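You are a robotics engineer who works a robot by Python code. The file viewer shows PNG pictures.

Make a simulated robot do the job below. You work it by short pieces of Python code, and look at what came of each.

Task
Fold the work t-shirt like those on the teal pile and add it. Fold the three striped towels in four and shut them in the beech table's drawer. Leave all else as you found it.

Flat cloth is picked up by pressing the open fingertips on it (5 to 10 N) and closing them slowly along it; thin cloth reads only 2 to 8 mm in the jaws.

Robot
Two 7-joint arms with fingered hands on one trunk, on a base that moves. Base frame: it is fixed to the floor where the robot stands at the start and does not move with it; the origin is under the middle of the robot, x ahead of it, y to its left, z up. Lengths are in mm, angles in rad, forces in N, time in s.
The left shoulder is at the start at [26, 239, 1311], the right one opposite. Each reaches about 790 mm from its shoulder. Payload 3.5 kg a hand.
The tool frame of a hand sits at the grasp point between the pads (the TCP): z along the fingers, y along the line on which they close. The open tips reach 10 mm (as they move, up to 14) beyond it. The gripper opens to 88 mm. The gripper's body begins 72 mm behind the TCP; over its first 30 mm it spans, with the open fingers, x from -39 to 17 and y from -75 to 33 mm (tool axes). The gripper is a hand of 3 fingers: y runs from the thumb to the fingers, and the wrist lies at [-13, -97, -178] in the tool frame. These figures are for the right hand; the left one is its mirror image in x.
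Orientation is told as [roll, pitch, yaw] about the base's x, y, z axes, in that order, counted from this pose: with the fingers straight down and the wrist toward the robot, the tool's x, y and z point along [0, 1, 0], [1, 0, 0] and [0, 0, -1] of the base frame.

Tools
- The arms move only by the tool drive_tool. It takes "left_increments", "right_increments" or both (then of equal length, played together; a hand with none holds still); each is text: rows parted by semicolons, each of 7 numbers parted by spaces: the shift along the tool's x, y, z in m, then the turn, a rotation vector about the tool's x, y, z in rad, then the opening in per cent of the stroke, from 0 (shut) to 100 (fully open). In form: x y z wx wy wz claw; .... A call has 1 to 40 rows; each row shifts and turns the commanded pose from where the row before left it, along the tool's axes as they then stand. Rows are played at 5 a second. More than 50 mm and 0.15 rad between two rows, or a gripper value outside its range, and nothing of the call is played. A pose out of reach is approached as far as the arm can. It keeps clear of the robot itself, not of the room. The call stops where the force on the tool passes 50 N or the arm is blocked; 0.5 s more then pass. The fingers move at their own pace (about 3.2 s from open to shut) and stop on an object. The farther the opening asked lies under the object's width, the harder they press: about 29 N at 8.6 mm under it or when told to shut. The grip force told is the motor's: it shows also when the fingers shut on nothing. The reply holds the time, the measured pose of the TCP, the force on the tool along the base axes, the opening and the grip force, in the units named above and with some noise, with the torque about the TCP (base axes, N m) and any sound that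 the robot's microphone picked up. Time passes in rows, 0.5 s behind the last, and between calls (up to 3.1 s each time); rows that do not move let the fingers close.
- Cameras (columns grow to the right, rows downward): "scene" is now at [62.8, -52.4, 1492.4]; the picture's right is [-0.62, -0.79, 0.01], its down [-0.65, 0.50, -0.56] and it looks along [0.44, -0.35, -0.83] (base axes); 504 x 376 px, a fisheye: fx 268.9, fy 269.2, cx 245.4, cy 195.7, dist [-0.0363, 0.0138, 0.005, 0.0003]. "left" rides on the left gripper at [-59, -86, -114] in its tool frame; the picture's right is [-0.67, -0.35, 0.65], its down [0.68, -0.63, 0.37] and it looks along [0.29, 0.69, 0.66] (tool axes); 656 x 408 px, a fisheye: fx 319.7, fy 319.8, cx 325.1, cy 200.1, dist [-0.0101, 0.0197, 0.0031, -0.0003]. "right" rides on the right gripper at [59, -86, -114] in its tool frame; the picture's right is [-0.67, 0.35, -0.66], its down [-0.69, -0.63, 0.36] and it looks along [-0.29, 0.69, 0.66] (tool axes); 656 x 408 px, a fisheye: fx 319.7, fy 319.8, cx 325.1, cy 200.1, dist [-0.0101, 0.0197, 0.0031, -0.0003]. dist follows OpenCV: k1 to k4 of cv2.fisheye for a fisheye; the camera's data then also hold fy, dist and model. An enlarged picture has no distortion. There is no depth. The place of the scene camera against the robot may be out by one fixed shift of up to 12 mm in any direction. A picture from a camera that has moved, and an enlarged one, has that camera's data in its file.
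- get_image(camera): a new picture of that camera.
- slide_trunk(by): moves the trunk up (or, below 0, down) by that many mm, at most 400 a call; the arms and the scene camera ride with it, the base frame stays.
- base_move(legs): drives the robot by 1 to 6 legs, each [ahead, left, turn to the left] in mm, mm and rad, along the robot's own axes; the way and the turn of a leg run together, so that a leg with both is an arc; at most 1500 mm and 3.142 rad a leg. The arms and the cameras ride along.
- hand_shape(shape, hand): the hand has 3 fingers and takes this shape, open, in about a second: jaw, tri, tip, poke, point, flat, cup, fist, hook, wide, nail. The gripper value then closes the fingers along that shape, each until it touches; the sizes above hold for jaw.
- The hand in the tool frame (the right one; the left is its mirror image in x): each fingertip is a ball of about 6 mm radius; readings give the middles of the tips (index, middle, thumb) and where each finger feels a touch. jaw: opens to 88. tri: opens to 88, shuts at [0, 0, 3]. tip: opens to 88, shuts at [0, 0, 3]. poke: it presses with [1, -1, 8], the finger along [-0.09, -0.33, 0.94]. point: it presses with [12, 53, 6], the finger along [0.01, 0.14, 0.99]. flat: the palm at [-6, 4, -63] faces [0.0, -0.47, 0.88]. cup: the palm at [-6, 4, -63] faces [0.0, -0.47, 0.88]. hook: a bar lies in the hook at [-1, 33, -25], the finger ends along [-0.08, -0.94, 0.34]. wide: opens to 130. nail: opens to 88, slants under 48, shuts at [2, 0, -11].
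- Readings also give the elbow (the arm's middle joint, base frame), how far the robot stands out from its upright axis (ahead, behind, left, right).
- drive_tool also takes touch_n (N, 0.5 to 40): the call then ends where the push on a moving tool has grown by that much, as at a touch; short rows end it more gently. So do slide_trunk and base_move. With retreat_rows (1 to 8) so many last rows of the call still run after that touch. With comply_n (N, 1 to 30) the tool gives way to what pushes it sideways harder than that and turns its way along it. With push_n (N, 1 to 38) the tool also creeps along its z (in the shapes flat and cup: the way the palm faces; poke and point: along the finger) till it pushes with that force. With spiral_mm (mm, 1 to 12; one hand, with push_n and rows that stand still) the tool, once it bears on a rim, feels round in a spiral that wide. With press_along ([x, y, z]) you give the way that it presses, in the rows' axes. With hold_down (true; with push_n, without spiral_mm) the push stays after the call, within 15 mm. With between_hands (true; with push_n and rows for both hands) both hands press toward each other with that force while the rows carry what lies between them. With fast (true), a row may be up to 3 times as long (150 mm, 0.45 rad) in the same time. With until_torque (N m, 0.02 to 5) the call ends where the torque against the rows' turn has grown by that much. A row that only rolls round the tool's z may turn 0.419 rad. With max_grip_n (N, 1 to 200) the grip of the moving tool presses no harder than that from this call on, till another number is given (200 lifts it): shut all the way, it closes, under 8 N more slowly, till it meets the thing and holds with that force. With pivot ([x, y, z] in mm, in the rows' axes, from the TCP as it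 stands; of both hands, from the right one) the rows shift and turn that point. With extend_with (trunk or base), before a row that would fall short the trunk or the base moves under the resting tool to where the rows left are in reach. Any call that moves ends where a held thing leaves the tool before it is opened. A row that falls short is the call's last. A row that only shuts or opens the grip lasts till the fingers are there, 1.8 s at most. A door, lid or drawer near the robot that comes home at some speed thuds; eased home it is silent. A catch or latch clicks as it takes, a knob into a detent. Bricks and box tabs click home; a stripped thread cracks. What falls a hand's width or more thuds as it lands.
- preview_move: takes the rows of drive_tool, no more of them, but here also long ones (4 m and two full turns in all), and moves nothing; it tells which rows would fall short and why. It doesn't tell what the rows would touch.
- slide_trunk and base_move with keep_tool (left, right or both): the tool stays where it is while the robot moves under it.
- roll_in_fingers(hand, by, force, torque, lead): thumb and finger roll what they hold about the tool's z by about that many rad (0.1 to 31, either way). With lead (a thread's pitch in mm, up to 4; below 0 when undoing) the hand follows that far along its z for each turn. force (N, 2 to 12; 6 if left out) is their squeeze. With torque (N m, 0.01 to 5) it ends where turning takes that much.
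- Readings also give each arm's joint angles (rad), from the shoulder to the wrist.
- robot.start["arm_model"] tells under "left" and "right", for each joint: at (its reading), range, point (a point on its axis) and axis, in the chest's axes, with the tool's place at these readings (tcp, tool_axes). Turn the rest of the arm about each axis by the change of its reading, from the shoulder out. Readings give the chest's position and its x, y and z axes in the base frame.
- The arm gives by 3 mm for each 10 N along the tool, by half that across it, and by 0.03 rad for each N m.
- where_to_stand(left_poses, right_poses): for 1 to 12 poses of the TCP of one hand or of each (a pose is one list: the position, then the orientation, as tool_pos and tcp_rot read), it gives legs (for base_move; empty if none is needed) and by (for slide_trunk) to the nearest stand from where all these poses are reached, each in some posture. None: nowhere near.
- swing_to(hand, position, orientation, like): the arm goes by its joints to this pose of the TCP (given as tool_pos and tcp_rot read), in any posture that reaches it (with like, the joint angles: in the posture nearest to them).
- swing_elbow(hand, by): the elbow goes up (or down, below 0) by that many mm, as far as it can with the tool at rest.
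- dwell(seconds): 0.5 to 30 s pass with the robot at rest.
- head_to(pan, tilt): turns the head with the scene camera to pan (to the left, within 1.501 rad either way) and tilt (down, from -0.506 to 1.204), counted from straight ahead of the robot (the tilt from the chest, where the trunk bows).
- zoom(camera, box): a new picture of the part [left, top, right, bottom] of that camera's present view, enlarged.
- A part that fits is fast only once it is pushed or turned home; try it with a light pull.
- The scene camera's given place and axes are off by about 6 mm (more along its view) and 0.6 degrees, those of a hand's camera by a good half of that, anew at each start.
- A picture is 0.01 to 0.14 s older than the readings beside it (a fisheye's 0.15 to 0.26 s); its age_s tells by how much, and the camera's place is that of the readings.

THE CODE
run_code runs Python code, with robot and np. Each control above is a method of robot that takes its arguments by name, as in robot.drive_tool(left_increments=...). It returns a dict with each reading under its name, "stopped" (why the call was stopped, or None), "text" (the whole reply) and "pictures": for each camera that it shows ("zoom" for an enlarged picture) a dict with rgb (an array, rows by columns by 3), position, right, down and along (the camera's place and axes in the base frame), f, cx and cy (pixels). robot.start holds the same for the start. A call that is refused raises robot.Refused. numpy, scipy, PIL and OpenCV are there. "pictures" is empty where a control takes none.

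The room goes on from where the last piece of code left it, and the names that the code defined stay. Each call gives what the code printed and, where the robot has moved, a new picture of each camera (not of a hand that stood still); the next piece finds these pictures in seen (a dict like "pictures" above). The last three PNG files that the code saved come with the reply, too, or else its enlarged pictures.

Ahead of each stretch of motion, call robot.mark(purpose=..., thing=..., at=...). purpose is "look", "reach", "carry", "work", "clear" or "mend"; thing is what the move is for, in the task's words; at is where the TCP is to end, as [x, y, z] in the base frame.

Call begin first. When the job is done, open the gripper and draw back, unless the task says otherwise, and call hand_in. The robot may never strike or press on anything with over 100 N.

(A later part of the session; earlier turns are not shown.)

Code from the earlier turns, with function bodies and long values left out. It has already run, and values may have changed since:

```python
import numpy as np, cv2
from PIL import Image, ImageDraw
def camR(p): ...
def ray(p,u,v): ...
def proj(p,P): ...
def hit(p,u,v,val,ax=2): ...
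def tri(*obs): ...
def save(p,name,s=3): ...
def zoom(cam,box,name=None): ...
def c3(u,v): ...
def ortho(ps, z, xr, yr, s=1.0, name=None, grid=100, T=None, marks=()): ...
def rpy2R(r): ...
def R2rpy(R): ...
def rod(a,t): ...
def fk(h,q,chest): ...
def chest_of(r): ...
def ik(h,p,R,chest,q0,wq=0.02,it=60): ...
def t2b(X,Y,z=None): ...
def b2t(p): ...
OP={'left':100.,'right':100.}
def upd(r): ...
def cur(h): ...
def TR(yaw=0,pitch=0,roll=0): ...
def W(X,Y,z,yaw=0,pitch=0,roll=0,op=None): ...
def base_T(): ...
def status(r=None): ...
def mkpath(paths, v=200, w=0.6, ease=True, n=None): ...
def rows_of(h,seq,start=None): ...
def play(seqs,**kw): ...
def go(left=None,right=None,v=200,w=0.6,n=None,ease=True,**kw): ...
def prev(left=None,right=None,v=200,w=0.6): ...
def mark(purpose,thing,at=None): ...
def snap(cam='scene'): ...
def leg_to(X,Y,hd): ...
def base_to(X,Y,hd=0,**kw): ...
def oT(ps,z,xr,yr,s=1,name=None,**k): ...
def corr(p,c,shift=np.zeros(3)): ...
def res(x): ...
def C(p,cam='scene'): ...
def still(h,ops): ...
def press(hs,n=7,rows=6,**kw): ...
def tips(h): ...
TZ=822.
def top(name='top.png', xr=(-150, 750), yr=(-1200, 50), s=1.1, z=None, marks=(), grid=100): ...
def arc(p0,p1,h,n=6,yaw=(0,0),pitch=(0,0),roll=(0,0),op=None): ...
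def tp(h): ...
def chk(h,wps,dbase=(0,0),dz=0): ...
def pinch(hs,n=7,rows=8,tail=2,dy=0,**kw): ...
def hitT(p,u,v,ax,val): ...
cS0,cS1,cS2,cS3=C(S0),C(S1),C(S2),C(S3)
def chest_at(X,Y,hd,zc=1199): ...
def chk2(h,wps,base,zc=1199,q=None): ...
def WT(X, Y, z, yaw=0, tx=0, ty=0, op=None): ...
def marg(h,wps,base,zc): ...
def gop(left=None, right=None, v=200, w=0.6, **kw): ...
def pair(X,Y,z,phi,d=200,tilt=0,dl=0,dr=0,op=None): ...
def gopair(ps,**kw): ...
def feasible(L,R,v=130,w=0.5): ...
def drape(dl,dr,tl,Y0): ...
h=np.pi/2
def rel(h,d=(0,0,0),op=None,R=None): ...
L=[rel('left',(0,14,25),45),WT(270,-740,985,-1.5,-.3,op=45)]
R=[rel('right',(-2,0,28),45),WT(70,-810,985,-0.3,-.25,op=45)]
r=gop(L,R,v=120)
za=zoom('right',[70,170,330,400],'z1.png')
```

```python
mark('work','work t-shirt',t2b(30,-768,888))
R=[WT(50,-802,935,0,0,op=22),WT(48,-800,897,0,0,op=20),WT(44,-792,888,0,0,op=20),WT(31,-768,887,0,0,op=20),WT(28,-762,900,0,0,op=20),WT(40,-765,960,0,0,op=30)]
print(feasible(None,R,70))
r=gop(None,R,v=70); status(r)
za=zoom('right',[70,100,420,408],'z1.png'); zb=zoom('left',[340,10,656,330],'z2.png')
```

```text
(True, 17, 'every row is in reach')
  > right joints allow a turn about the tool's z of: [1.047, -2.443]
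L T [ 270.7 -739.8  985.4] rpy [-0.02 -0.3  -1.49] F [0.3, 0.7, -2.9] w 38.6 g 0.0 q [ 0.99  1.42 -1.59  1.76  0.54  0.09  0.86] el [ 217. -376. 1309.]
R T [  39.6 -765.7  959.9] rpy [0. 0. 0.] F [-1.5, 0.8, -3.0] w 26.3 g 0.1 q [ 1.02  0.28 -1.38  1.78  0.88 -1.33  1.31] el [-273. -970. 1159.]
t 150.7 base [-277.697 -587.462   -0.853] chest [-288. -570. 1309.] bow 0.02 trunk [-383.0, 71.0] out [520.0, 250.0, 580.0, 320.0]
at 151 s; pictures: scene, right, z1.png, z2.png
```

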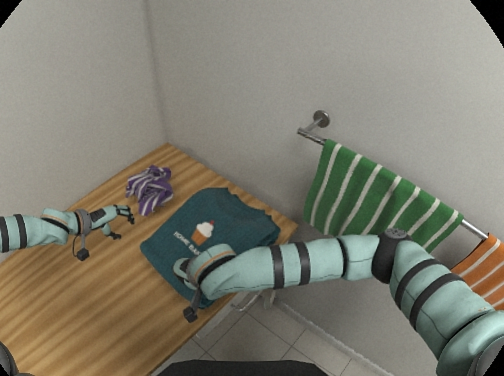

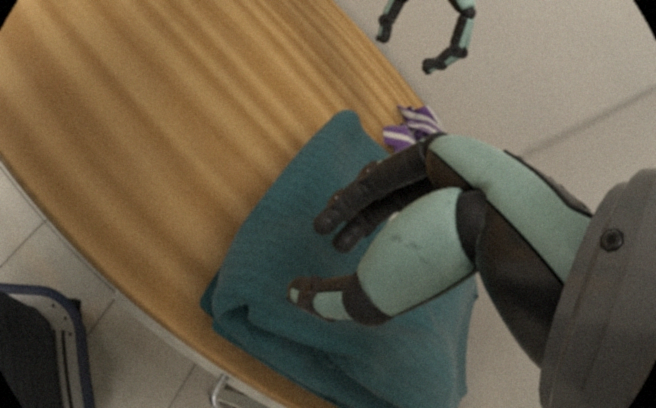

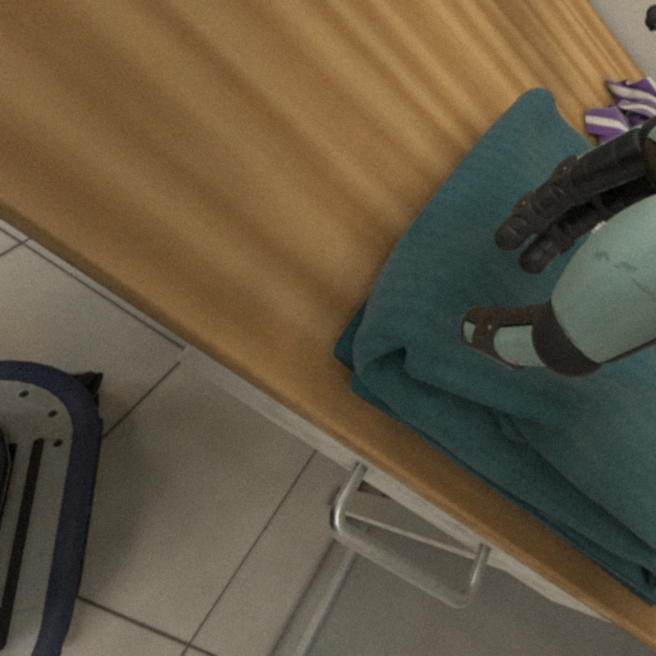

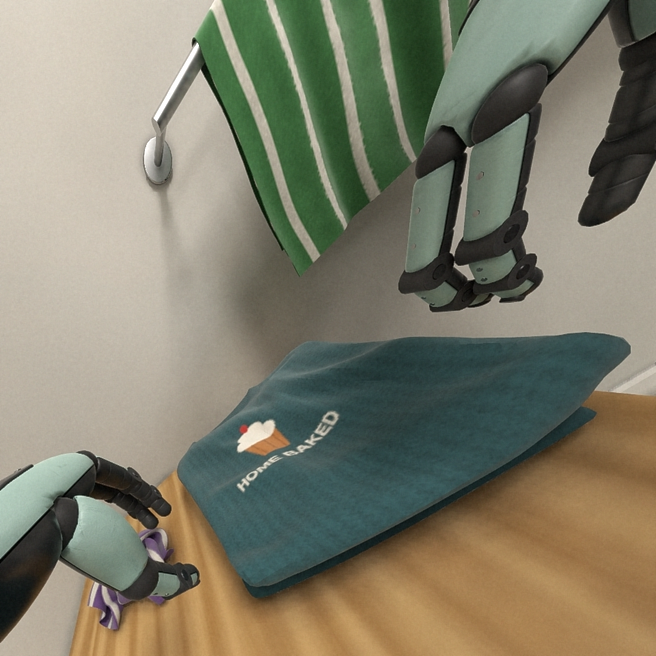

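```python
S5=C(snap()); L5=C(snap('left'),'left')
zg=C(zoom('scene',[285,100,480,300],'z1.png')); zp=C(zoom('scene',[115,155,185,225],'z2.png'))
zl=C(zoom('left',[400,0,600,170],'z3.png'),'left')
Lz=C(zb,'left')
X,e=tri((S5,298,131),(cS2,*c3(311,535)),(Lz,155,122)); print('rail end',b2t(X),e)
X,e=tri((S5,320.5,119),(cS2,*c3(383,493)),(Lz,158,160)); print('flange',b2t(X),e)
X,e=tri((S5,303.5,221),(cS0,*c3(947,420)),(Lz,303,276)); print('green bottom front corner',b2t(X),e)
print(hitT(cS0,*c3(1118,667),1,-1080),hitT(cS2,*c3(1130,993),1,-1080))
```

```text
rail end [   17.019 -1099.477  1202.73 ] [1.6, 0.5, 1.4]
flange [    4.813 -1185.126  1201.717] [1.3, 1.1, 0.4]
green bottom front corner [  -46.571 -1095.953   946.014] [2.0, 3.1, 1.2]
[ -352.913 -1080.      957.524] [ -740.561 -1080.      962.157]
at 151 s; pictures: z1.png, z2.png, z3.png
```

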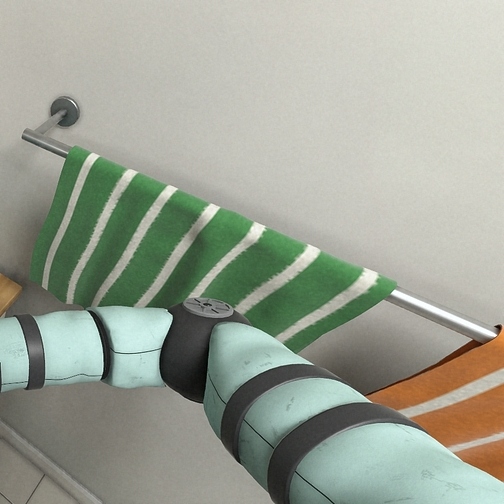

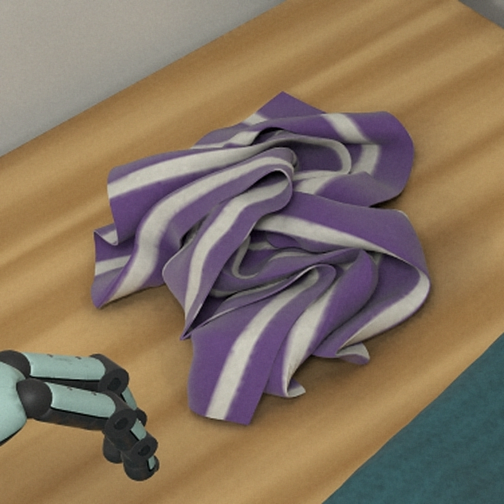

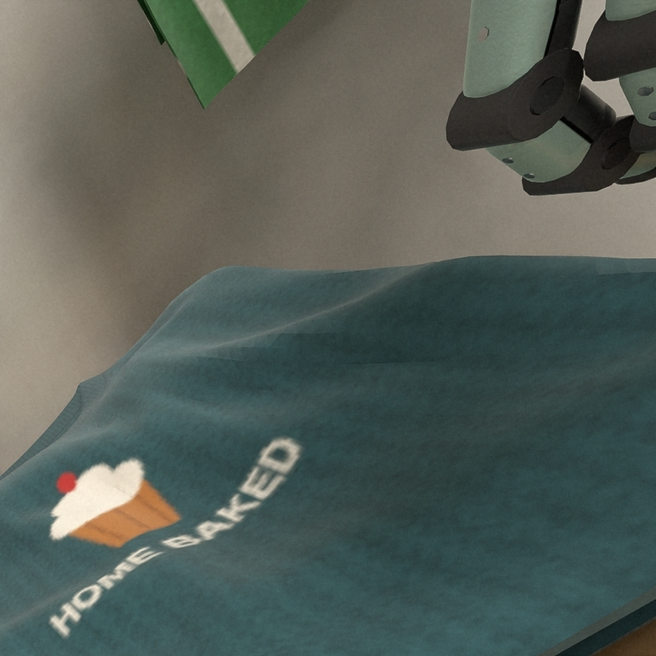

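```python
mark('reach','green striped towel',t2b(-345,-1097,1203))
ps=[pair(130,-790,1110,-0.85,260,0.6,-0.3,0.25,op=50),pair(70,-850,1235,-0.853,265,1.0,0,0,op=50)]
print(feasible([p[0] for p in ps],[p[1] for p in ps],200,0.6))
r=gopair(ps,v=200); status(r)
r=base_to(-300,-530,-h); status(r)
```

```text
(False, 13, 'left hand would fall short: row 11, 12, 13 (row 11: joint 4 at its end (1 is at the shoulder); short by 35.0 mm and 0.105 rad; the last pose is in reach with the trunk moved by 50.0 mm; with extend_with the robot looks for a place from which the rows are in reach)')
NOT MOVED: 13 left hand would fall short: row 11, 12, 13 (row 11: joint 4 at its end (1 is at the shoulder); short by 35.0 mm and 0.105 rad; the last pose is in reach with the trunk moved by 50.0 mm; with extend_with the robot looks for a place from which the rows are in reach)
left fingertips at the last pose, as now bent (base frame): [[677.0, -332.0, 1255.0], [689.0, -326.0, 1255.0], [669.0, -303.0, 1211.0]]
right fingertips at the last pose, as now bent (base frame): [[447.0, -441.0, 1250.0], [435.0, -448.0, 1250.0], [433.0, -424.0, 1217.0]]
Traceback (most recent call last):
  File "code48", line 5, in <module>
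    r=gopair(ps,v=200); status(r)
  File "code39", line 5, in gopair
    def gopair(ps,**kw): return gop([p[0] for p in ps],[p[1] for p in ps],**kw)
                                ~~~^^^^^^^^^^^^^^^^^^^^^^^^^^^^^^^^^^^^^^^^^^^^
  File "code33", line 9, in gop
    print('NOT MOVED:',N,t); raise RuntimeError('short')
                             ^^^^^^^^^^^^^^^^^^^^^^^^^^^
RuntimeError: short
at 151 s; pictures: scene
```

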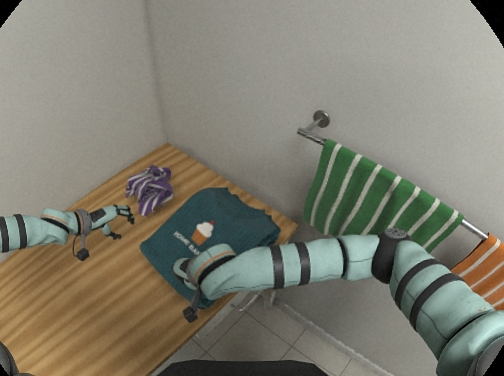

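```python
ps=[pair(140,-830,1110,-0.85,260,0.55,-0.3,0.25,op=50),pair(96,-924,1240,-0.853,265,0.85,0,0,op=50)]
r=gopair(ps,v=200); status(r)
r=base_to(-285,-490,-h-0.02); status(r)
```

```text
> left joints allow a turn about the tool's z of: [1.222, -1.571]
  > right joints allow a turn about the tool's z of: [1.222, -6.283]
L T [ 196.  -837.4 1239.3] rpy [ 0.   -0.84 -0.86] F [0.4, 1.0, 0.3] w 42.8 g 0.0 q [ 0.63  0.9  -0.54  2.37  0.4  -1.6   1.57] el [ 191. -442. 1173.]
R T [   -3.9 -1010.6  1240.5] rpy [-0.   -0.85 -0.85] F [-2.6, -3.4, -3.7] w 43.0 g 0.0 q [ 0.97  0.65 -0.91  2.25  0.44 -2.    1.88] el [ -361. -1035.  1195.]
t 154.3 base [-277.794 -587.487   -0.853] chest [-289. -571. 1309.] bow 0.02 trunk [-383.0, 71.0] out [530.0, 250.0, 520.0, 430.0]
L T [-104.  -994.9 1239.2] rpy [ 0.   -0.84 -1.61] F [0.5, 0.1, -1.2] w 42.8 g 0.1 q [ 0.64  0.9  -0.54  2.37  0.41 -1.6   1.57] el [ 161. -700. 1173.]
R T [-368.1 -986.4 1240. ] rpy [-0.01 -0.85 -1.59] F [-3.3, -0.6, -3.0] w 43.0 g 0.0 q [ 0.97  0.65 -0.91  2.24  0.44 -2.    1.88] el [-647. -761. 1195.]
t 156.8 base [-283.468 -490.772   -1.601] chest [-279. -469. 1309.] bow 0.02 trunk [-383.0, 72.0] out [530.0, 250.0, 520.0, 430.0]
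at 157 s; pictures: scene, right, left
```

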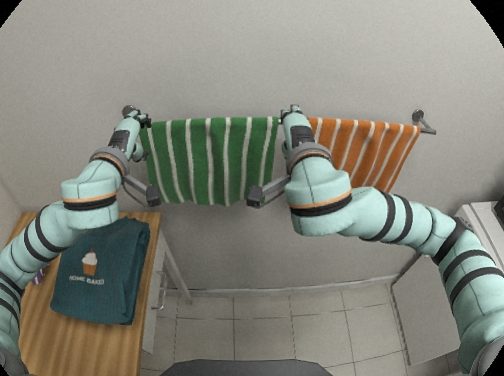

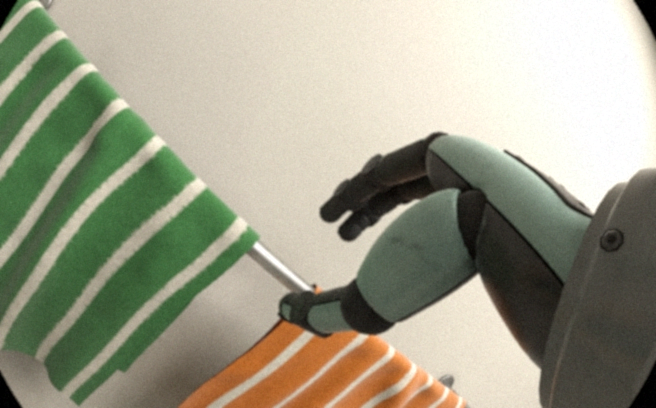

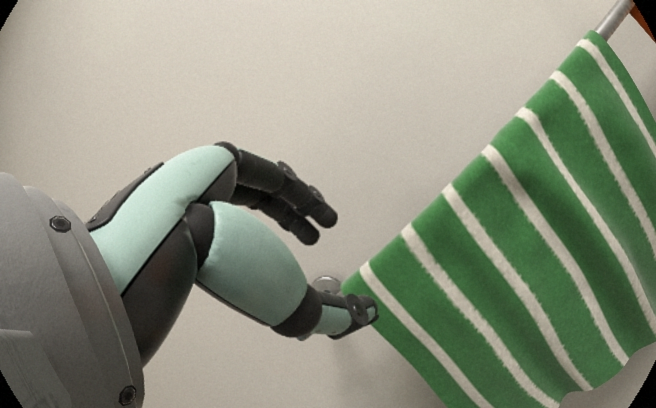

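```python
S6=C(seen['scene']); L6=C(seen['left'],'left'); R6=C(seen['right'],'right')
zr=C(zoom('right',[200,190,330,320],'z1.png'),'right'); zl=C(zoom('left',[550,0,656,90],'z2.png'),'left'); zr2=C(zoom('right',[20,280,180,408],'z3.png'),'right')
```

```text
at 157 s; pictures: z1.png, z2.png, z3.png
```

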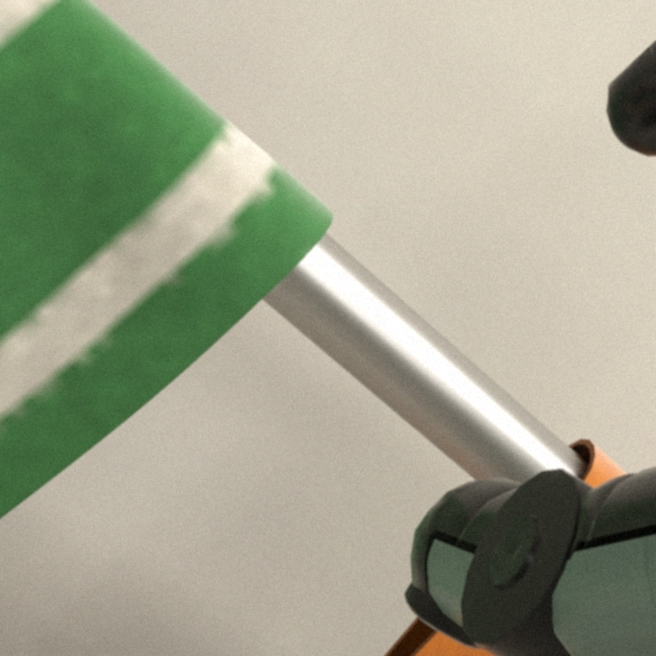

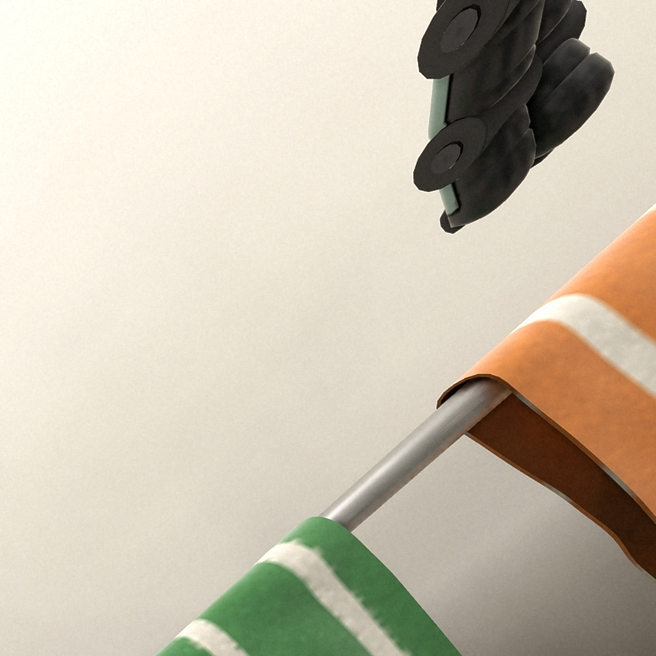

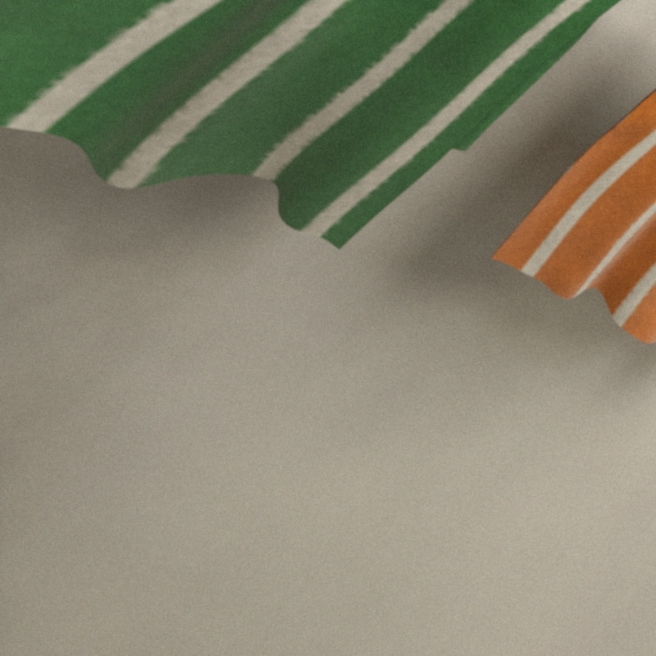

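```python
def line2d(p,u,v):
    d=ray(p,u,v); o=b2t(p['position']); dd=b2t(np.asarray(p['position'])+d)-o
    n=np.array([-dd[2],dd[1]]); n/=np.linalg.norm(n); return n,n@o[1:]
ob=[(zr,297,268),(zr,505,447),(zl,337,522),(zl,455,416),(zg,415,301),(zg,470,324),(zg,50,144)]
A=np.array([line2d(*o)[0] for o in ob]); b=np.array([line2d(*o)[1] for o in ob]); c=np.linalg.lstsq(A,b,rcond=None)[0]; print('rail Y,z',c,A@c-b)
X,e=tri((zr,297,268),(zl,337,522)); print('junction',b2t(X),e)
for uv in[(330,233),(264,302),(334,220)]:
    n,bb=line2d(zr,*uv); print('edge dist',n@c-bb)
print('green right edge',hitT(zr,325,235,1,c[0]),hitT(zl,318,517,1,c[0]),'left edge',hitT(L6,343,288,1,c[0]+5), hitT(zg,68,150,1,c[0]+5))
print('orange left edge',hitT(zl,480,378,1,c[0]+8),'right',hitT(S6,421,130,1,c[0]+5),hitT(cS2,*c3(1298,780),1,c[0]+5))
for Y in(-1075,-1090,-1105,-1120): print(Y,'front corner',hitT(zr2,340,248,1,Y).round(),'back corner',hitT(zr2,466,151,1,Y).round(),'orange',hitT(zr2,493,259,1,Y).round())
for nm,uv in dict(a=(461,204),b=(503,205),c=(394,279),d=(408,366)).items(): print(nm,hitT(S6,*uv,1,-1185).round(),hitT(S6,*uv,2,0).round())
```

```text
rail Y,z [-1107.638  1199.514] [ 0.828  1.073 -1.212 -0.778  0.264  0.888 -1.056]
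junction [ -372.174 -1099.761  1200.885] [0.9, 0.9]
edge dist 9.34188390567192
edge dist -7.414011746819824
edge dist 11.55091128575782
green right edge [ -373.605 -1107.638  1208.105] [ -376.106 -1107.638  1206.204] left edge [  -47.833 -1102.638  1208.608] [  -47.687 -1102.638  1204.226]
orange left edge [ -438.195 -1099.638  1205.401] right [ -771.114 -1102.638  1201.461] [ -764.04  -1102.638  1208.17 ]
-1075 front corner [ -347. -1075.   955.] back corner [ -360. -1075.  1036.] orange [ -424. -1075.   983.]
-1090 front corner [ -350. -1090.   936.] back corner [ -363. -1090.  1022.] orange [ -432. -1090.   965.]
-1105 front corner [ -353. -1105.   916.] back corner [ -367. -1105.  1008.] orange [ -440. -1105.   948.]
-1120 front corner [ -356. -1120.   897.] back corner [ -371. -1120.   994.] orange [ -447. -1120.   930.]
a [-1331. -1185.   775.] [-2428. -1812.     0.]
b [-1784. -1185.   739.] [-3214. -1755.     0.]
c [-1294. -1185.    15.] [-1304. -1191.     0.]
d [259205.  -1185. 410052.] [-1246.  -584.     0.]
at 157 s; pictures: none, as the robot has not moved
```

```python
for Y in(-1090,-1100,-1113): print(Y,'L front',hitT(Lz,303,276,1,Y).round(),'L back',hitT(Lz,281,246,1,Y).round())
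X,e=tri((zr2,340,248),(cS0,*c3(1118,667)),(S5,391,281)); print('front right corner',b2t(X),e)
X,e=tri((zr2,493,259),(S5,427,292)); print('orange front left corner',b2t(X),e)
save(L6,'l.png',2); zs6=C(zoom('scene',[140,105,300,215],'z1.png'))
```

```text
-1090 L front [  -44. -1090.   947.] L back [  -36. -1090.  1001.]
-1100 L front [  -50. -1100.   944.] L back [  -41. -1100.   999.]
-1113 L front [  -57. -1113.   940.] L back [  -48. -1113.   997.]
front right corner [ -346.183 -1099.593   924.862] [5.5, 4.0, 5.5]
orange front left corner [ -498.622 -1214.763   818.396] [1.8, 1.8]
at 157 s; pictures: l.png, z1.png
```

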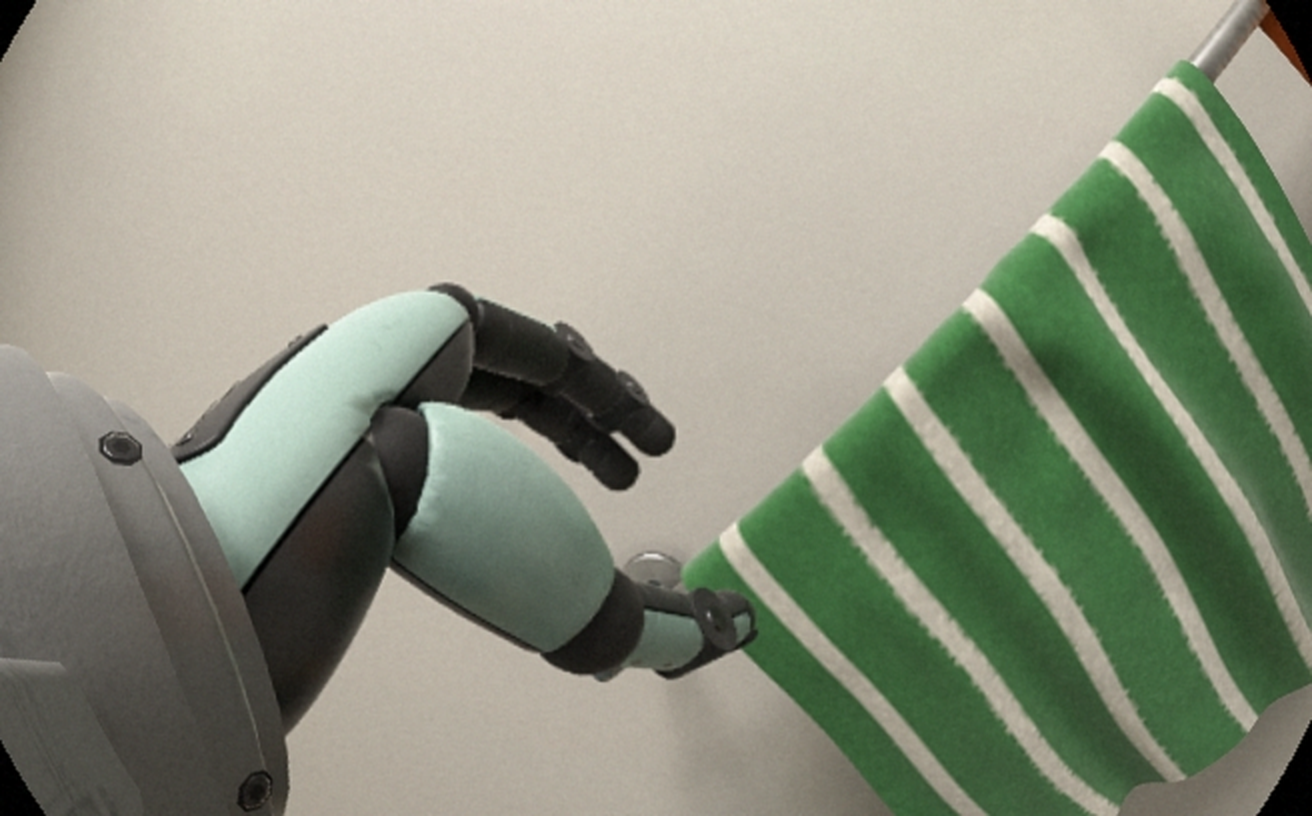

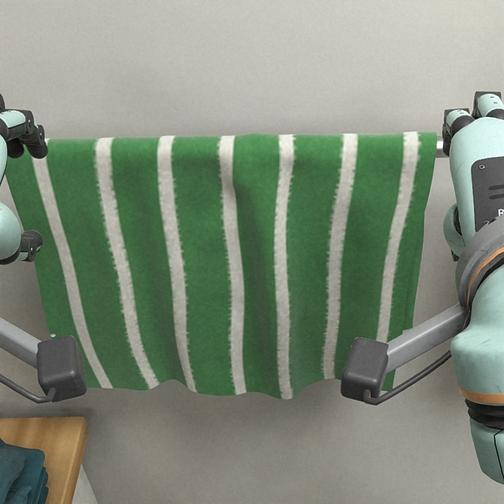

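```python
RY,RZ=-1104.,1200.
def railpair(Xc,Y,z,tilt=1.5,op=None,d=262): return pair(Xc,Y,z,-h,d,tilt,0,0,op)
mark('reach','green striped towel',t2b(-342,-1097,1198))
r=gopair([railpair(-211,-1040,1212,1.35,46),railpair(-211,-1075,1200,1.5,46),railpair(-211,-1094,1198,1.5,46)],v=90); status(r); print(tips('left'),tips('right'))
_=zoom('right',[200,140,420,360],'z1.png'); _=zoom('left',[240,140,460,360],'z2.png')
```

```text
> left joints allow a turn about the tool's z of: [6.283, -1.92]
  > right joints allow a turn about the tool's z of: [1.222, -2.618]
L T [  -79.9 -1092.4  1198.8] rpy [-0.02 -1.5  -1.56] F [0.8, -2.0, -1.5] w 41.2 g 0.0 q [ 0.56  0.74 -0.74  1.7  -1.08 -1.1   2.31] el [ 124. -692. 1125.]
R T [ -342.  -1093.   1198.4] rpy [ 0.   -1.5  -1.57] F [-7.0, -0.7, -3.7] w 41.4 g 0.1 q [ 1.05  0.51 -1.33  1.5  -0.59 -1.64  2.46] el [-601. -776. 1188.]
t 159.7 base [-283.468 -490.772   -1.601] chest [-279. -469. 1309.] bow 0.02 trunk [-383.0, 72.0] out [620.0, 250.0, 490.0, 380.0]
[[  -84.6 -1097.6  1224.1]
 [  -70.7 -1097.   1224.6]
 [  -79.6 -1094.   1171.7]] [[ -337.  -1097.8  1223.9]
 [ -352.1 -1098.1  1225. ]
 [ -341.4 -1092.8  1170.1]]
at 160 s; pictures: scene, right, left, z1.png, z2.png
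```

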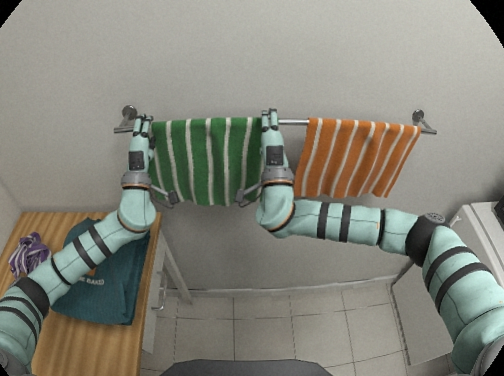

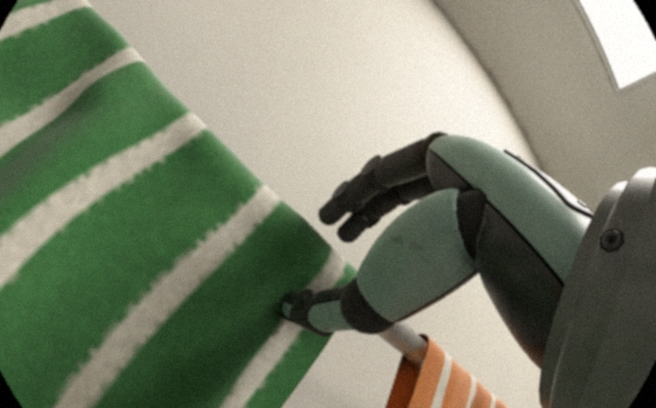

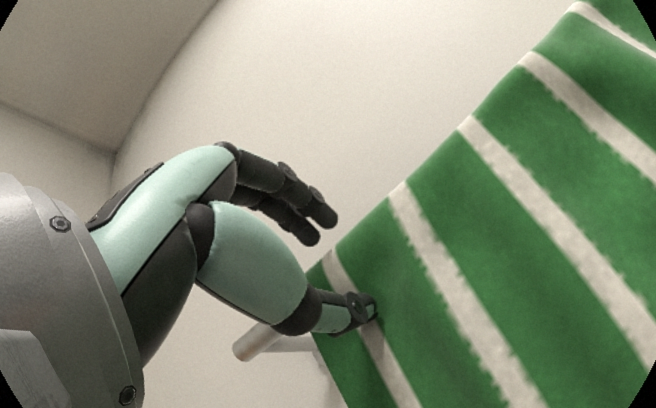

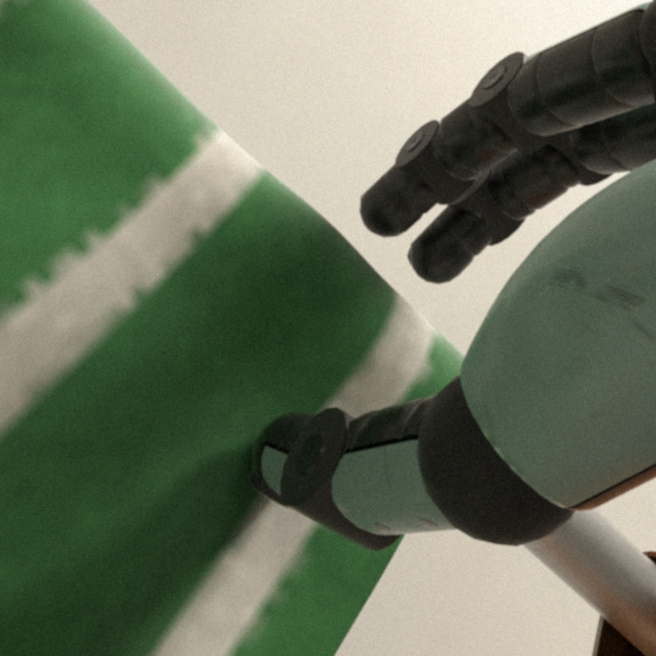

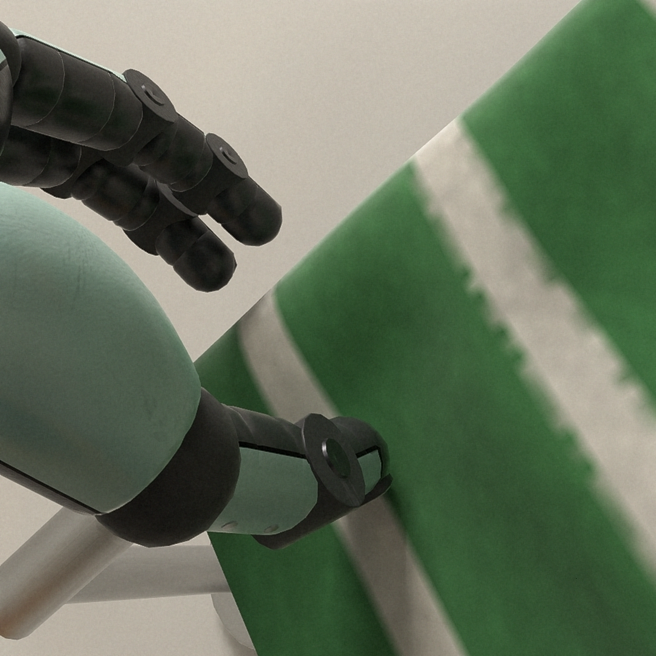

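```python
za=C(zoom('right',[360,290,460,390]),'right'); zb2=C(zoom('left',[215,290,315,390]),'left')
Image.fromarray(np.hstack([za['rgb'],zb2['rgb']])).save('z1.png')
R7=C(seen['right'],'right'); L7=C(seen['left'],'left')
for nm,ob in dict(R=[(zr,297,268),(zr,505,447),(R7,401,337)],L=[(zl,337,522),(zl,455,416),(L7,257,338)]).items():
    A=np.array([line2d(*o)[0] for o in ob]); b=np.array([line2d(*o)[1] for o in ob]); c=np.linalg.lstsq(A,b,rcond=None)[0]; print(nm,c,A@c-b)
```

```text
R [-1102.543  1201.443] [-0.12  0.12 -0.  ]
L [-1100.01   1200.082] [-0.211  0.211 -0.001]
at 160 s; pictures: z1.png
```

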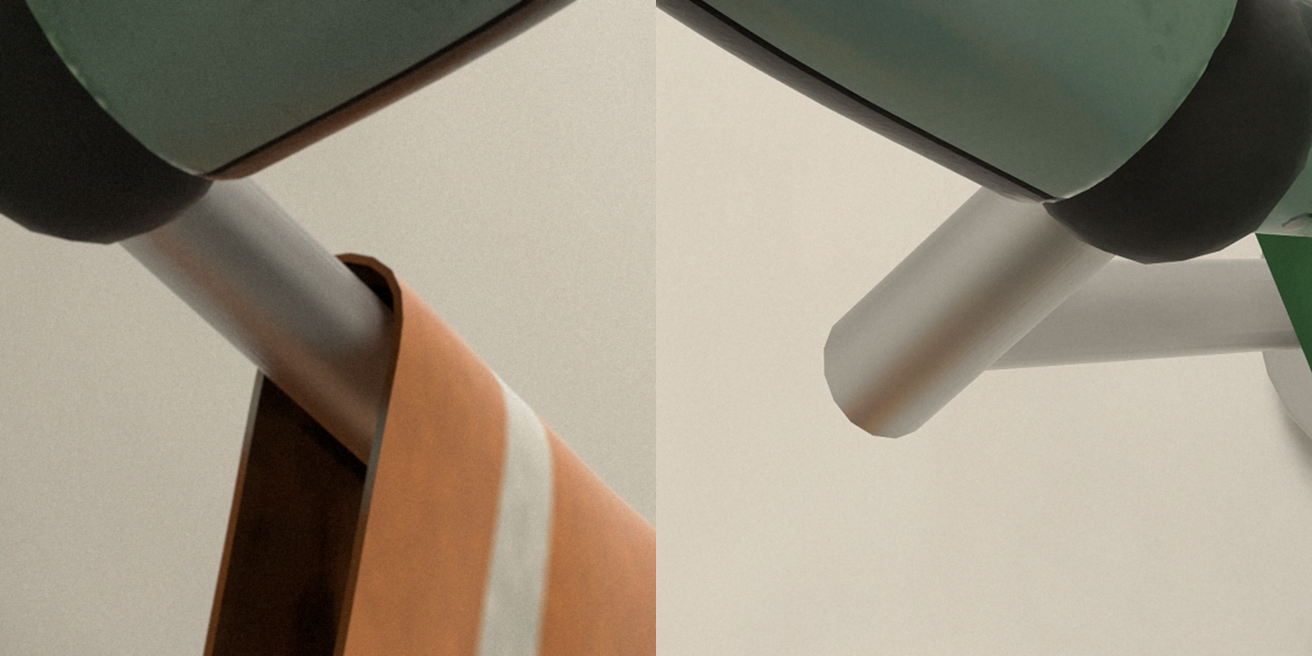

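```python
RY,RZ=-1101.5,1201.
def rail_take(Xc,slide=13,d=262):
    y0=RY+9
    r=gopair([railpair(Xc,y0,RZ-13,1.5,46,d),railpair(Xc,y0-slide*.5,RZ-13,1.5,46,d),railpair(Xc,y0-slide,RZ-15,1.5,46,d)],v=20); status(r); print(tips('left'),tips('right'))
    r=go(*[[p] for p in railpair(Xc,y0-slide,RZ-1,1.5,14,d)],n=6,ease=False,max_grip_n=9); status(r); print(tips('left'),tips('right'))
    OP['left']=OP['right']=0.
    r=go(*[[p] for p in railpair(Xc,RY+24,RZ+1,1.5,0,d)],n=16,ease=False); status(r); print(tips('left'),tips('right'))
    return r
r=rail_take(-211)
```

```text
> left joints allow a turn about the tool's z of: [2.618, -1.92]
  > right joints allow a turn about the tool's z of: [1.222, -2.618]
L T [  -79.9 -1105.6  1186. ] rpy [-0.01 -1.5  -1.56] F [1.1, 0.1, 0.7] w 41.4 g 0.0 q [ 0.58  0.7  -0.76  1.61 -1.14 -1.09  2.38] el [ 116. -698. 1124.]
R T [ -341.7 -1106.   1186.2] rpy [ 0.01 -1.5  -1.58] F [-7.0, -0.3, -3.7] w 41.9 g 0.0 q [ 1.06  0.48 -1.35  1.4  -0.61 -1.63  2.52] el [-591. -779. 1188.]
t 162.3 base [-283.468 -490.772   -1.601] chest [-279. -469. 1310.] bow 0.02 trunk [-383.0, 72.0] out [630.0, 250.0, 480.0, 370.0]
[[  -84.6 -1110.   1212.7]
 [  -70.7 -1110.1  1211.8]
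 [  -79.6 -1107.1  1158.9]] [[ -337.  -1109.9  1213.8]
 [ -351.8 -1111.   1212.8]
 [ -341.1 -1105.8  1157.9]]
  > left joints allow a turn about the tool's z of: [2.618, -1.92]
  > right joints allow a turn about the tool's z of: [1.222, -2.443]
L T [  -80.  -1106.4  1198.7] rpy [-0.01 -1.5  -1.56] F [0.7, -3.4, -5.2] w 18.9 g 9.1 q [ 0.58  0.72 -0.74  1.65 -1.1  -1.07  2.33] el [ 119. -700. 1127.]
R T [ -342.1 -1107.5  1198.9] rpy [ 0.   -1.5  -1.57] F [-7.3, -1.5, -7.8] w 20.0 g 8.9 q [ 1.07  0.49 -1.34  1.45 -0.59 -1.62  2.49] el [-596. -780. 1193.]
t 164.0 base [-283.468 -490.772   -1.601] chest [-279. -471. 1310.] bow 0.02 trunk [-383.0, 72.0] out [630.0, 250.0, 480.0, 370.0]
[[  -84.7 -1109.6  1212.3]
 [  -69.6 -1110.4  1213. ]
 [  -80.3 -1107.7  1185.8]] [[ -337.5 -1109.9  1212.2]
 [ -351.1 -1110.9  1213.3]
 [ -342.5 -1107.5  1186.3]]
  > left joints allow a turn about the tool's z of: [6.283, -1.92]
  > right joints allow a turn about the tool's z of: [1.396, -2.618]
L T [  -79.8 -1076.8  1203.8] rpy [-0.02 -1.51 -1.55] F [0.2, -2.8, -0.9] w 8.5 g 8.4 q [ 0.53  0.75 -0.73  1.78 -1.07 -1.11  2.28] el [ 131. -683. 1123.]
R T [ -342.6 -1075.2  1203.8] rpy [ 0.   -1.5  -1.57] F [-6.0, -2.5, -3.9] w 7.4 g 9.5 q [ 1.04  0.54 -1.34  1.6  -0.56 -1.69  2.43] el [-611. -774. 1189.]
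t 167.7 base [-283.468 -490.772   -1.601] chest [-279. -469. 1309.] bow 0.02 trunk [-383.0, 72.0] out [600.0, 250.0, 500.0, 380.0]
[[  -85.3 -1079.7  1210.4]
 [  -70.7 -1079.1  1211.6]
 [  -80.7 -1076.4  1199.3]] [[ -337.6 -1077.1  1210.2]
 [ -353.2 -1077.5  1212. ]
 [ -342.6 -1075.9  1199. ]]
at 168 s; pictures: scene, right, left
```

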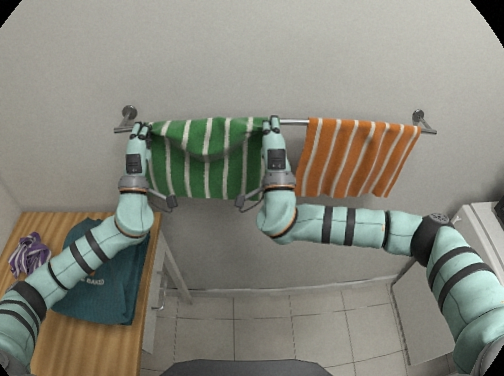

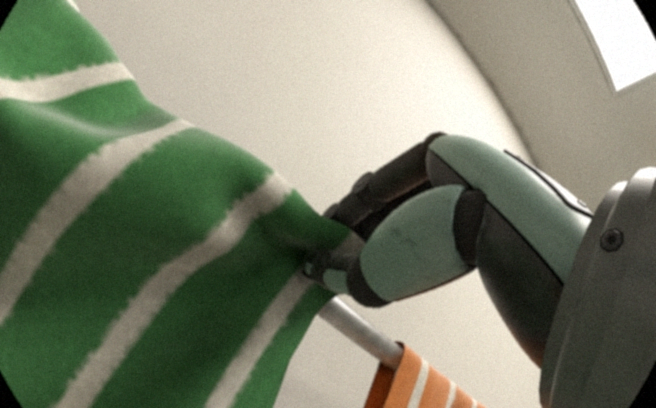

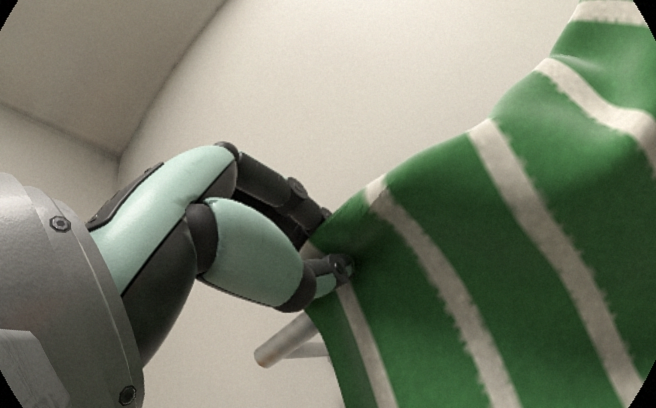

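```python
mark('carry','green striped towel',t2b(205,-552,842))
r=gopair([railpair(-215,-1050,1235,1.3,0,268),railpair(-225,-1000,1280,0.9,0,274)],v=110,max_grip_n=16); status(r)
r=upd(robot.base_move(legs=[[-150,0,0]])); status(r)
S=C(snap()); _=zoom('scene',[110,70,330,290],'z1.png')
```

```text
> left joints allow a turn about the tool's z of: [5.585, -1.571]
  > right joints allow a turn about the tool's z of: [1.396, -1.571]
L T [  -88.2 -1000.2  1280. ] rpy [ 0.   -0.9  -1.57] F [0.7, -1.8, -2.3] w 4.3 g 15.8 q [ 0.66  0.89 -0.44  2.37  0.45 -1.63  1.51] el [ 158. -707. 1178.]
R T [-361.7 -999.8 1280.4] rpy [-0.   -0.9  -1.57] F [-4.1, -2.5, -4.4] w 1.4 g 16.2 q [ 1.06  0.66 -0.88  2.21  0.48 -1.95  1.85] el [-645. -774. 1222.]
t 170.2 base [-283.468 -490.772   -1.601] chest [-279. -469. 1309.] bow 0.02 trunk [-383.0, 72.0] out [530.0, 250.0, 520.0, 420.0]
L T [ -84.6 -849.6 1280.8] rpy [ 0.   -0.9  -1.57] F [0.6, -0.5, -0.6] w 4.3 g 15.8 q [ 0.66  0.89 -0.44  2.37  0.45 -1.62  1.51] el [ 162. -558. 1178.]
R T [-357.6 -848.6 1280.9] rpy [ 0.   -0.9  -1.57] F [-4.7, -1.5, -4.1] w 0.8 g 16.1 q [ 1.06  0.66 -0.88  2.21  0.47 -1.95  1.85] el [-641. -625. 1221.]
t 172.2 base [-275.364 -343.624   -1.601] chest [-275. -317. 1309.] bow 0.02 trunk [-383.0, 72.0] out [520.0, 260.0, 520.0, 420.0]
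at 172 s; pictures: scene, right, left, z1.png
```

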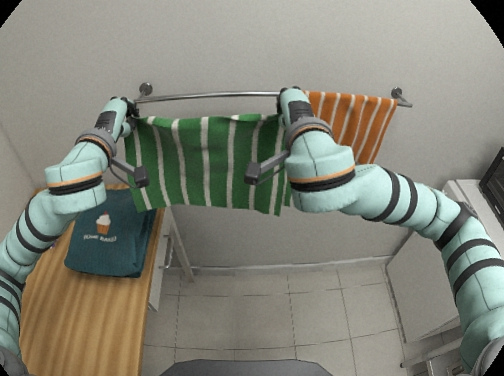

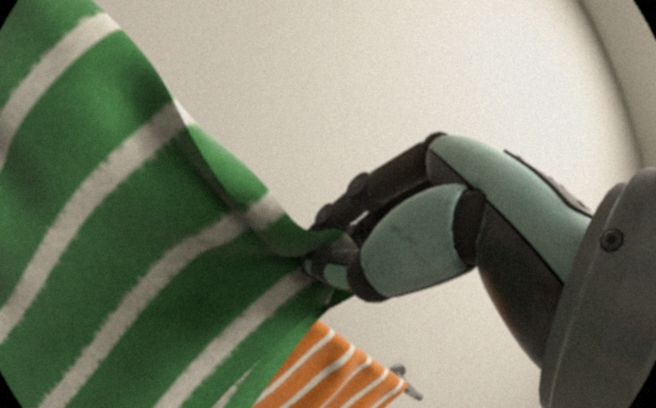

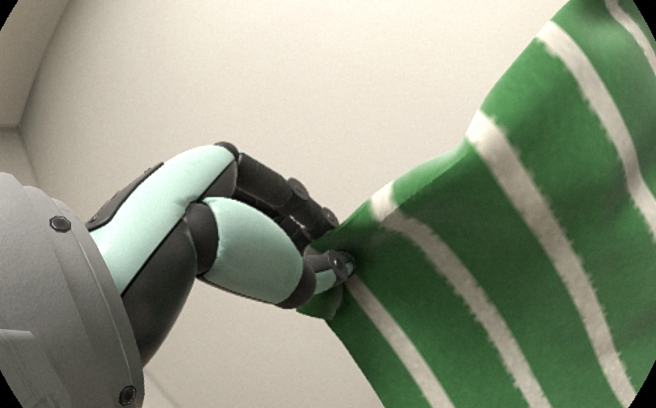

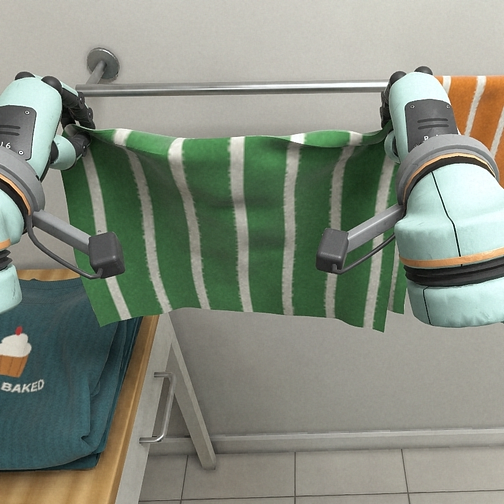

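```python
def drape_path(cx,cy,phi,Lh,d,z0=None,over=25,end=18,tl=0.5,zend=20,t0=0.8):
    # cloth of hanging length Lh is laid with its middle at (cx,cy); hands end at the near side
    z0=TZ if z0 is None else z0
    f=np.array([np.cos(phi),np.sin(phi)]); c=np.array([cx,cy]); out=[]
    for s,z,t in[(Lh/2+over+12,Lh+20,t0),(Lh/2+over-5,Lh-25,t0),(over*.5,Lh/2-10,(t0+tl)/2),(-Lh/2+end+25,zend+18,tl),(-Lh/2+end,zend,tl)]:
        q=c+f*s; out.append(pair(q[0],q[1],z0+z,phi,d,t))
    return out
r=base_to(-270,-500,0.38); status(r)
r=upd(robot.slide_trunk(by=-110)); status(r)
ps=drape_path(215,-380,0.6,245,280)
ok,N,t=feasible([p[0] for p in ps],[p[1] for p in ps],150); print(ok,N,t)
if ok:
    r=gopair(ps,v=150); status(r)
    _=top(xr=(-50,500),yr=(-750,-50),s=1.6)
```

```text
> cut short: leg 1
L T [ 117.9 -118.1 1279.8] rpy [ 0.   -0.9   0.41] F [0.7, 1.3, -2.0] w 3.5 g 16.3 q [ 0.66  0.89 -0.44  2.37  0.45 -1.63  1.51] el [-250.  -11. 1178.]
R T [ 227.2 -368.2 1279.8] rpy [ 0.   -0.9   0.41] F [2.5, -2.8, -3.0] w 0.8 g 16.2 q [ 1.06  0.66 -0.88  2.21  0.48 -1.95  1.85] el [ 134. -717. 1221.]
t 180.3 base [-268.243 -501.155    0.389] chest [-292. -507. 1309.] bow 0.02 trunk [-383.0, 72.0] out [530.0, 250.0, 520.0, 420.0]
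L T [ 116.6 -118.3 1171.3] rpy [ 0.   -0.9   0.42] F [1.1, 0.6, -1.8] w 3.5 g 15.8 q [ 0.56  0.29 -0.06  2.45  0.39 -1.66  0.85] el [-191. -136.  951.]
R T [ 225.7 -368.6 1171.7] rpy [ 0.   -0.9   0.41] F [3.0, -2.6, -4.5] w 0.8 g 15.4 q [ 0.67 -0.05 -0.37  2.27 -0.   -1.65  0.83] el [   8. -592.  955.]
t 182.2 base [-268.268 -501.058    0.389] chest [-272. -498. 1197.] bow 0.09 trunk [-273.0, 182.0] out [520.0, 250.0, 370.0, 310.0]
True 21 every row is in reach
  > left joints allow a turn about the tool's z of: [6.283, -0.349]
  > right joints allow a turn about the tool's z of: [0.873, -4.887]
L T [  49.5 -322.8  840.5] rpy [ 0.   -0.5   0.59] F [1.6, -0.8, 0.5] w 3.4 g 15.3 q [ 0.11  0.17 -1.01  2.01 -0.44 -1.75  1.72] el [-317. -229.  894.]
R T [ 210.  -553.6  840. ] rpy [-0.  -0.5  0.6] F [0.0, -2.7, -2.3] w 0.6 g 15.7 q [-0.13  0.6  -0.3   2.13  0.2  -0.7   0.7 ] el [-117. -873.  943.]
t 187.6 base [-268.365 -501.084    0.389] chest [-273. -500. 1197.] bow 0.09 trunk [-273.0, 182.0] out [450.0, 250.0, 340.0, 480.0]
at 188 s; pictures: scene, right, left, top.png
```

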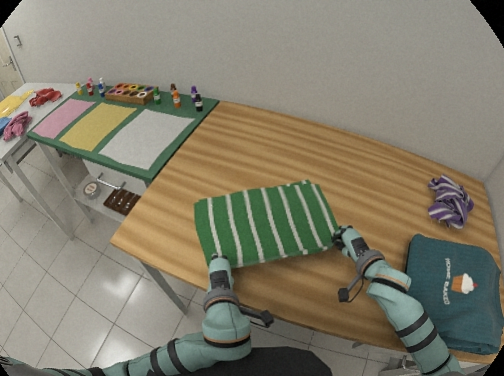

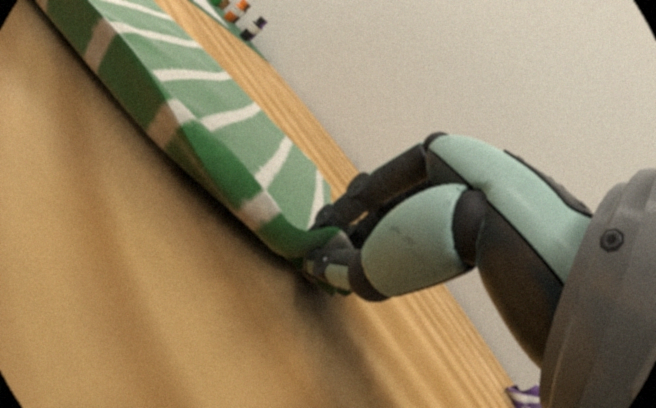

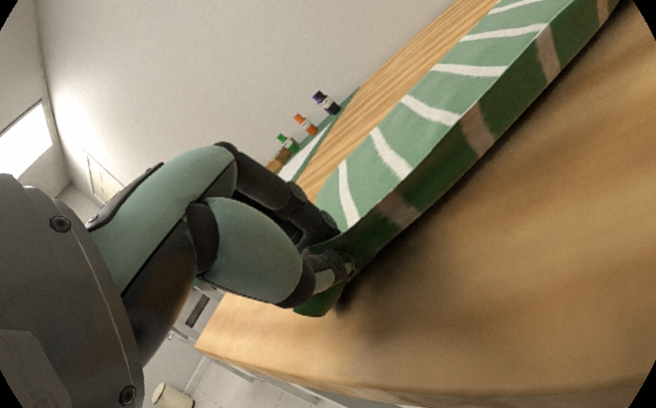

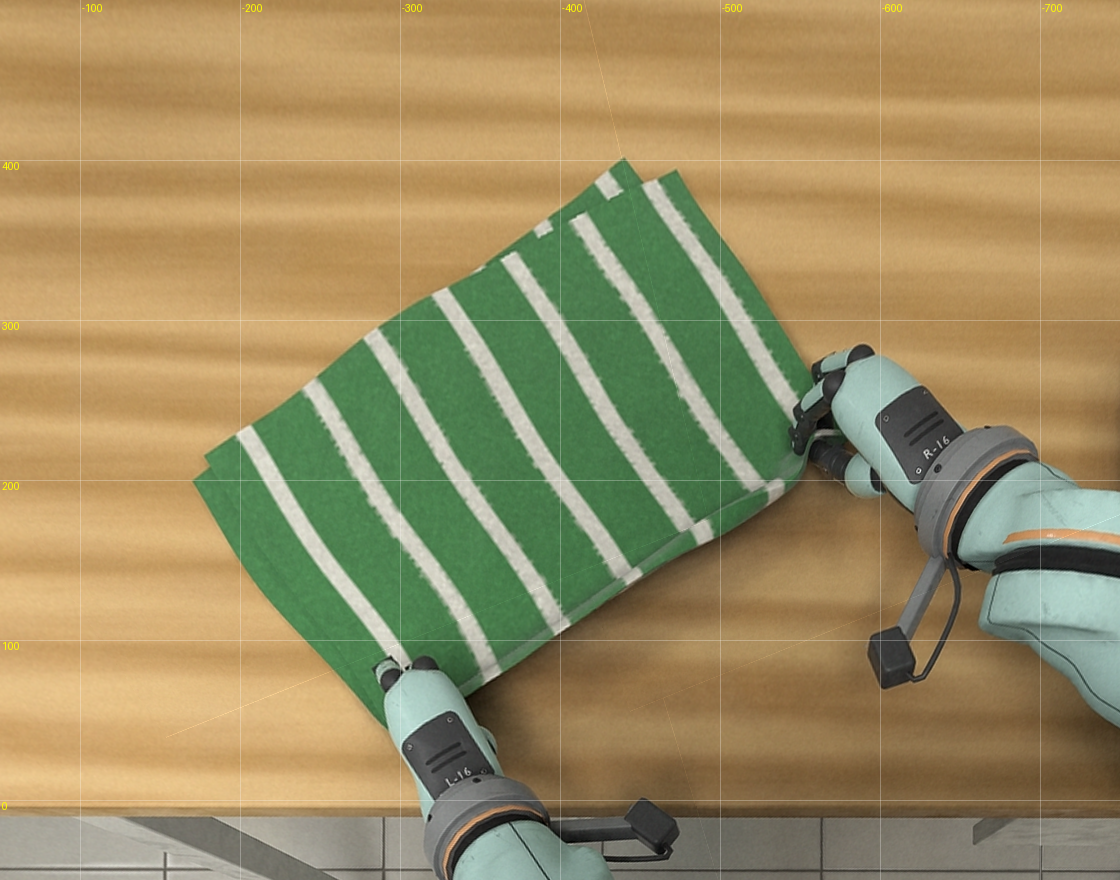

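```python
mark('clear','green striped towel',t2b(300,-520,900))
f=np.array([np.cos(.6),np.sin(.6),0])
r=go([rel('left',-f*5+[0,0,2],32)],[rel('right',-f*5+[0,0,2],32)],n=5)
L=[rel('left',-f*10+[0,0,30],40),WT(90,-230,930,0.3,op=40)]; R=[rel('right',-f*10+[0,0,30],40),W(330,-520,900,0.6,-0.45,op=40)]
r=gop(L,R,v=160); status(r)
_=top(xr=(-50,500),yr=(-750,-50),s=1.6,grid=50)
```

```text
> left joints allow a turn about the tool's z of: [5.411, -0.524]
  > right joints allow a turn about the tool's z of: [1.396, -0.524]
L T [  90.1 -228.9  930.3] rpy [-0.01  0.    0.3 ] F [0.3, 0.2, -0.2] w 35.3 g 0.2 q [ 0.41  0.14 -0.33  2.18  0.84 -2.29  1.23] el [-217. -195.  918.]
R T [ 330.1 -519.4  900.2] rpy [-0.   -0.45  0.61] F [-0.4, -2.0, -1.9] w 34.4 g 0.0 q [ 0.33  0.73 -0.33  1.89  0.58 -0.9   0.72] el [  18. -842.  977.]
t 191.4 base [-268.34  -501.18     0.389] chest [-271. -500. 1197.] bow 0.09 trunk [-273.0, 182.0] out [590.0, 250.0, 320.0, 500.0]
at 191 s; pictures: scene, right, left, top.png
```

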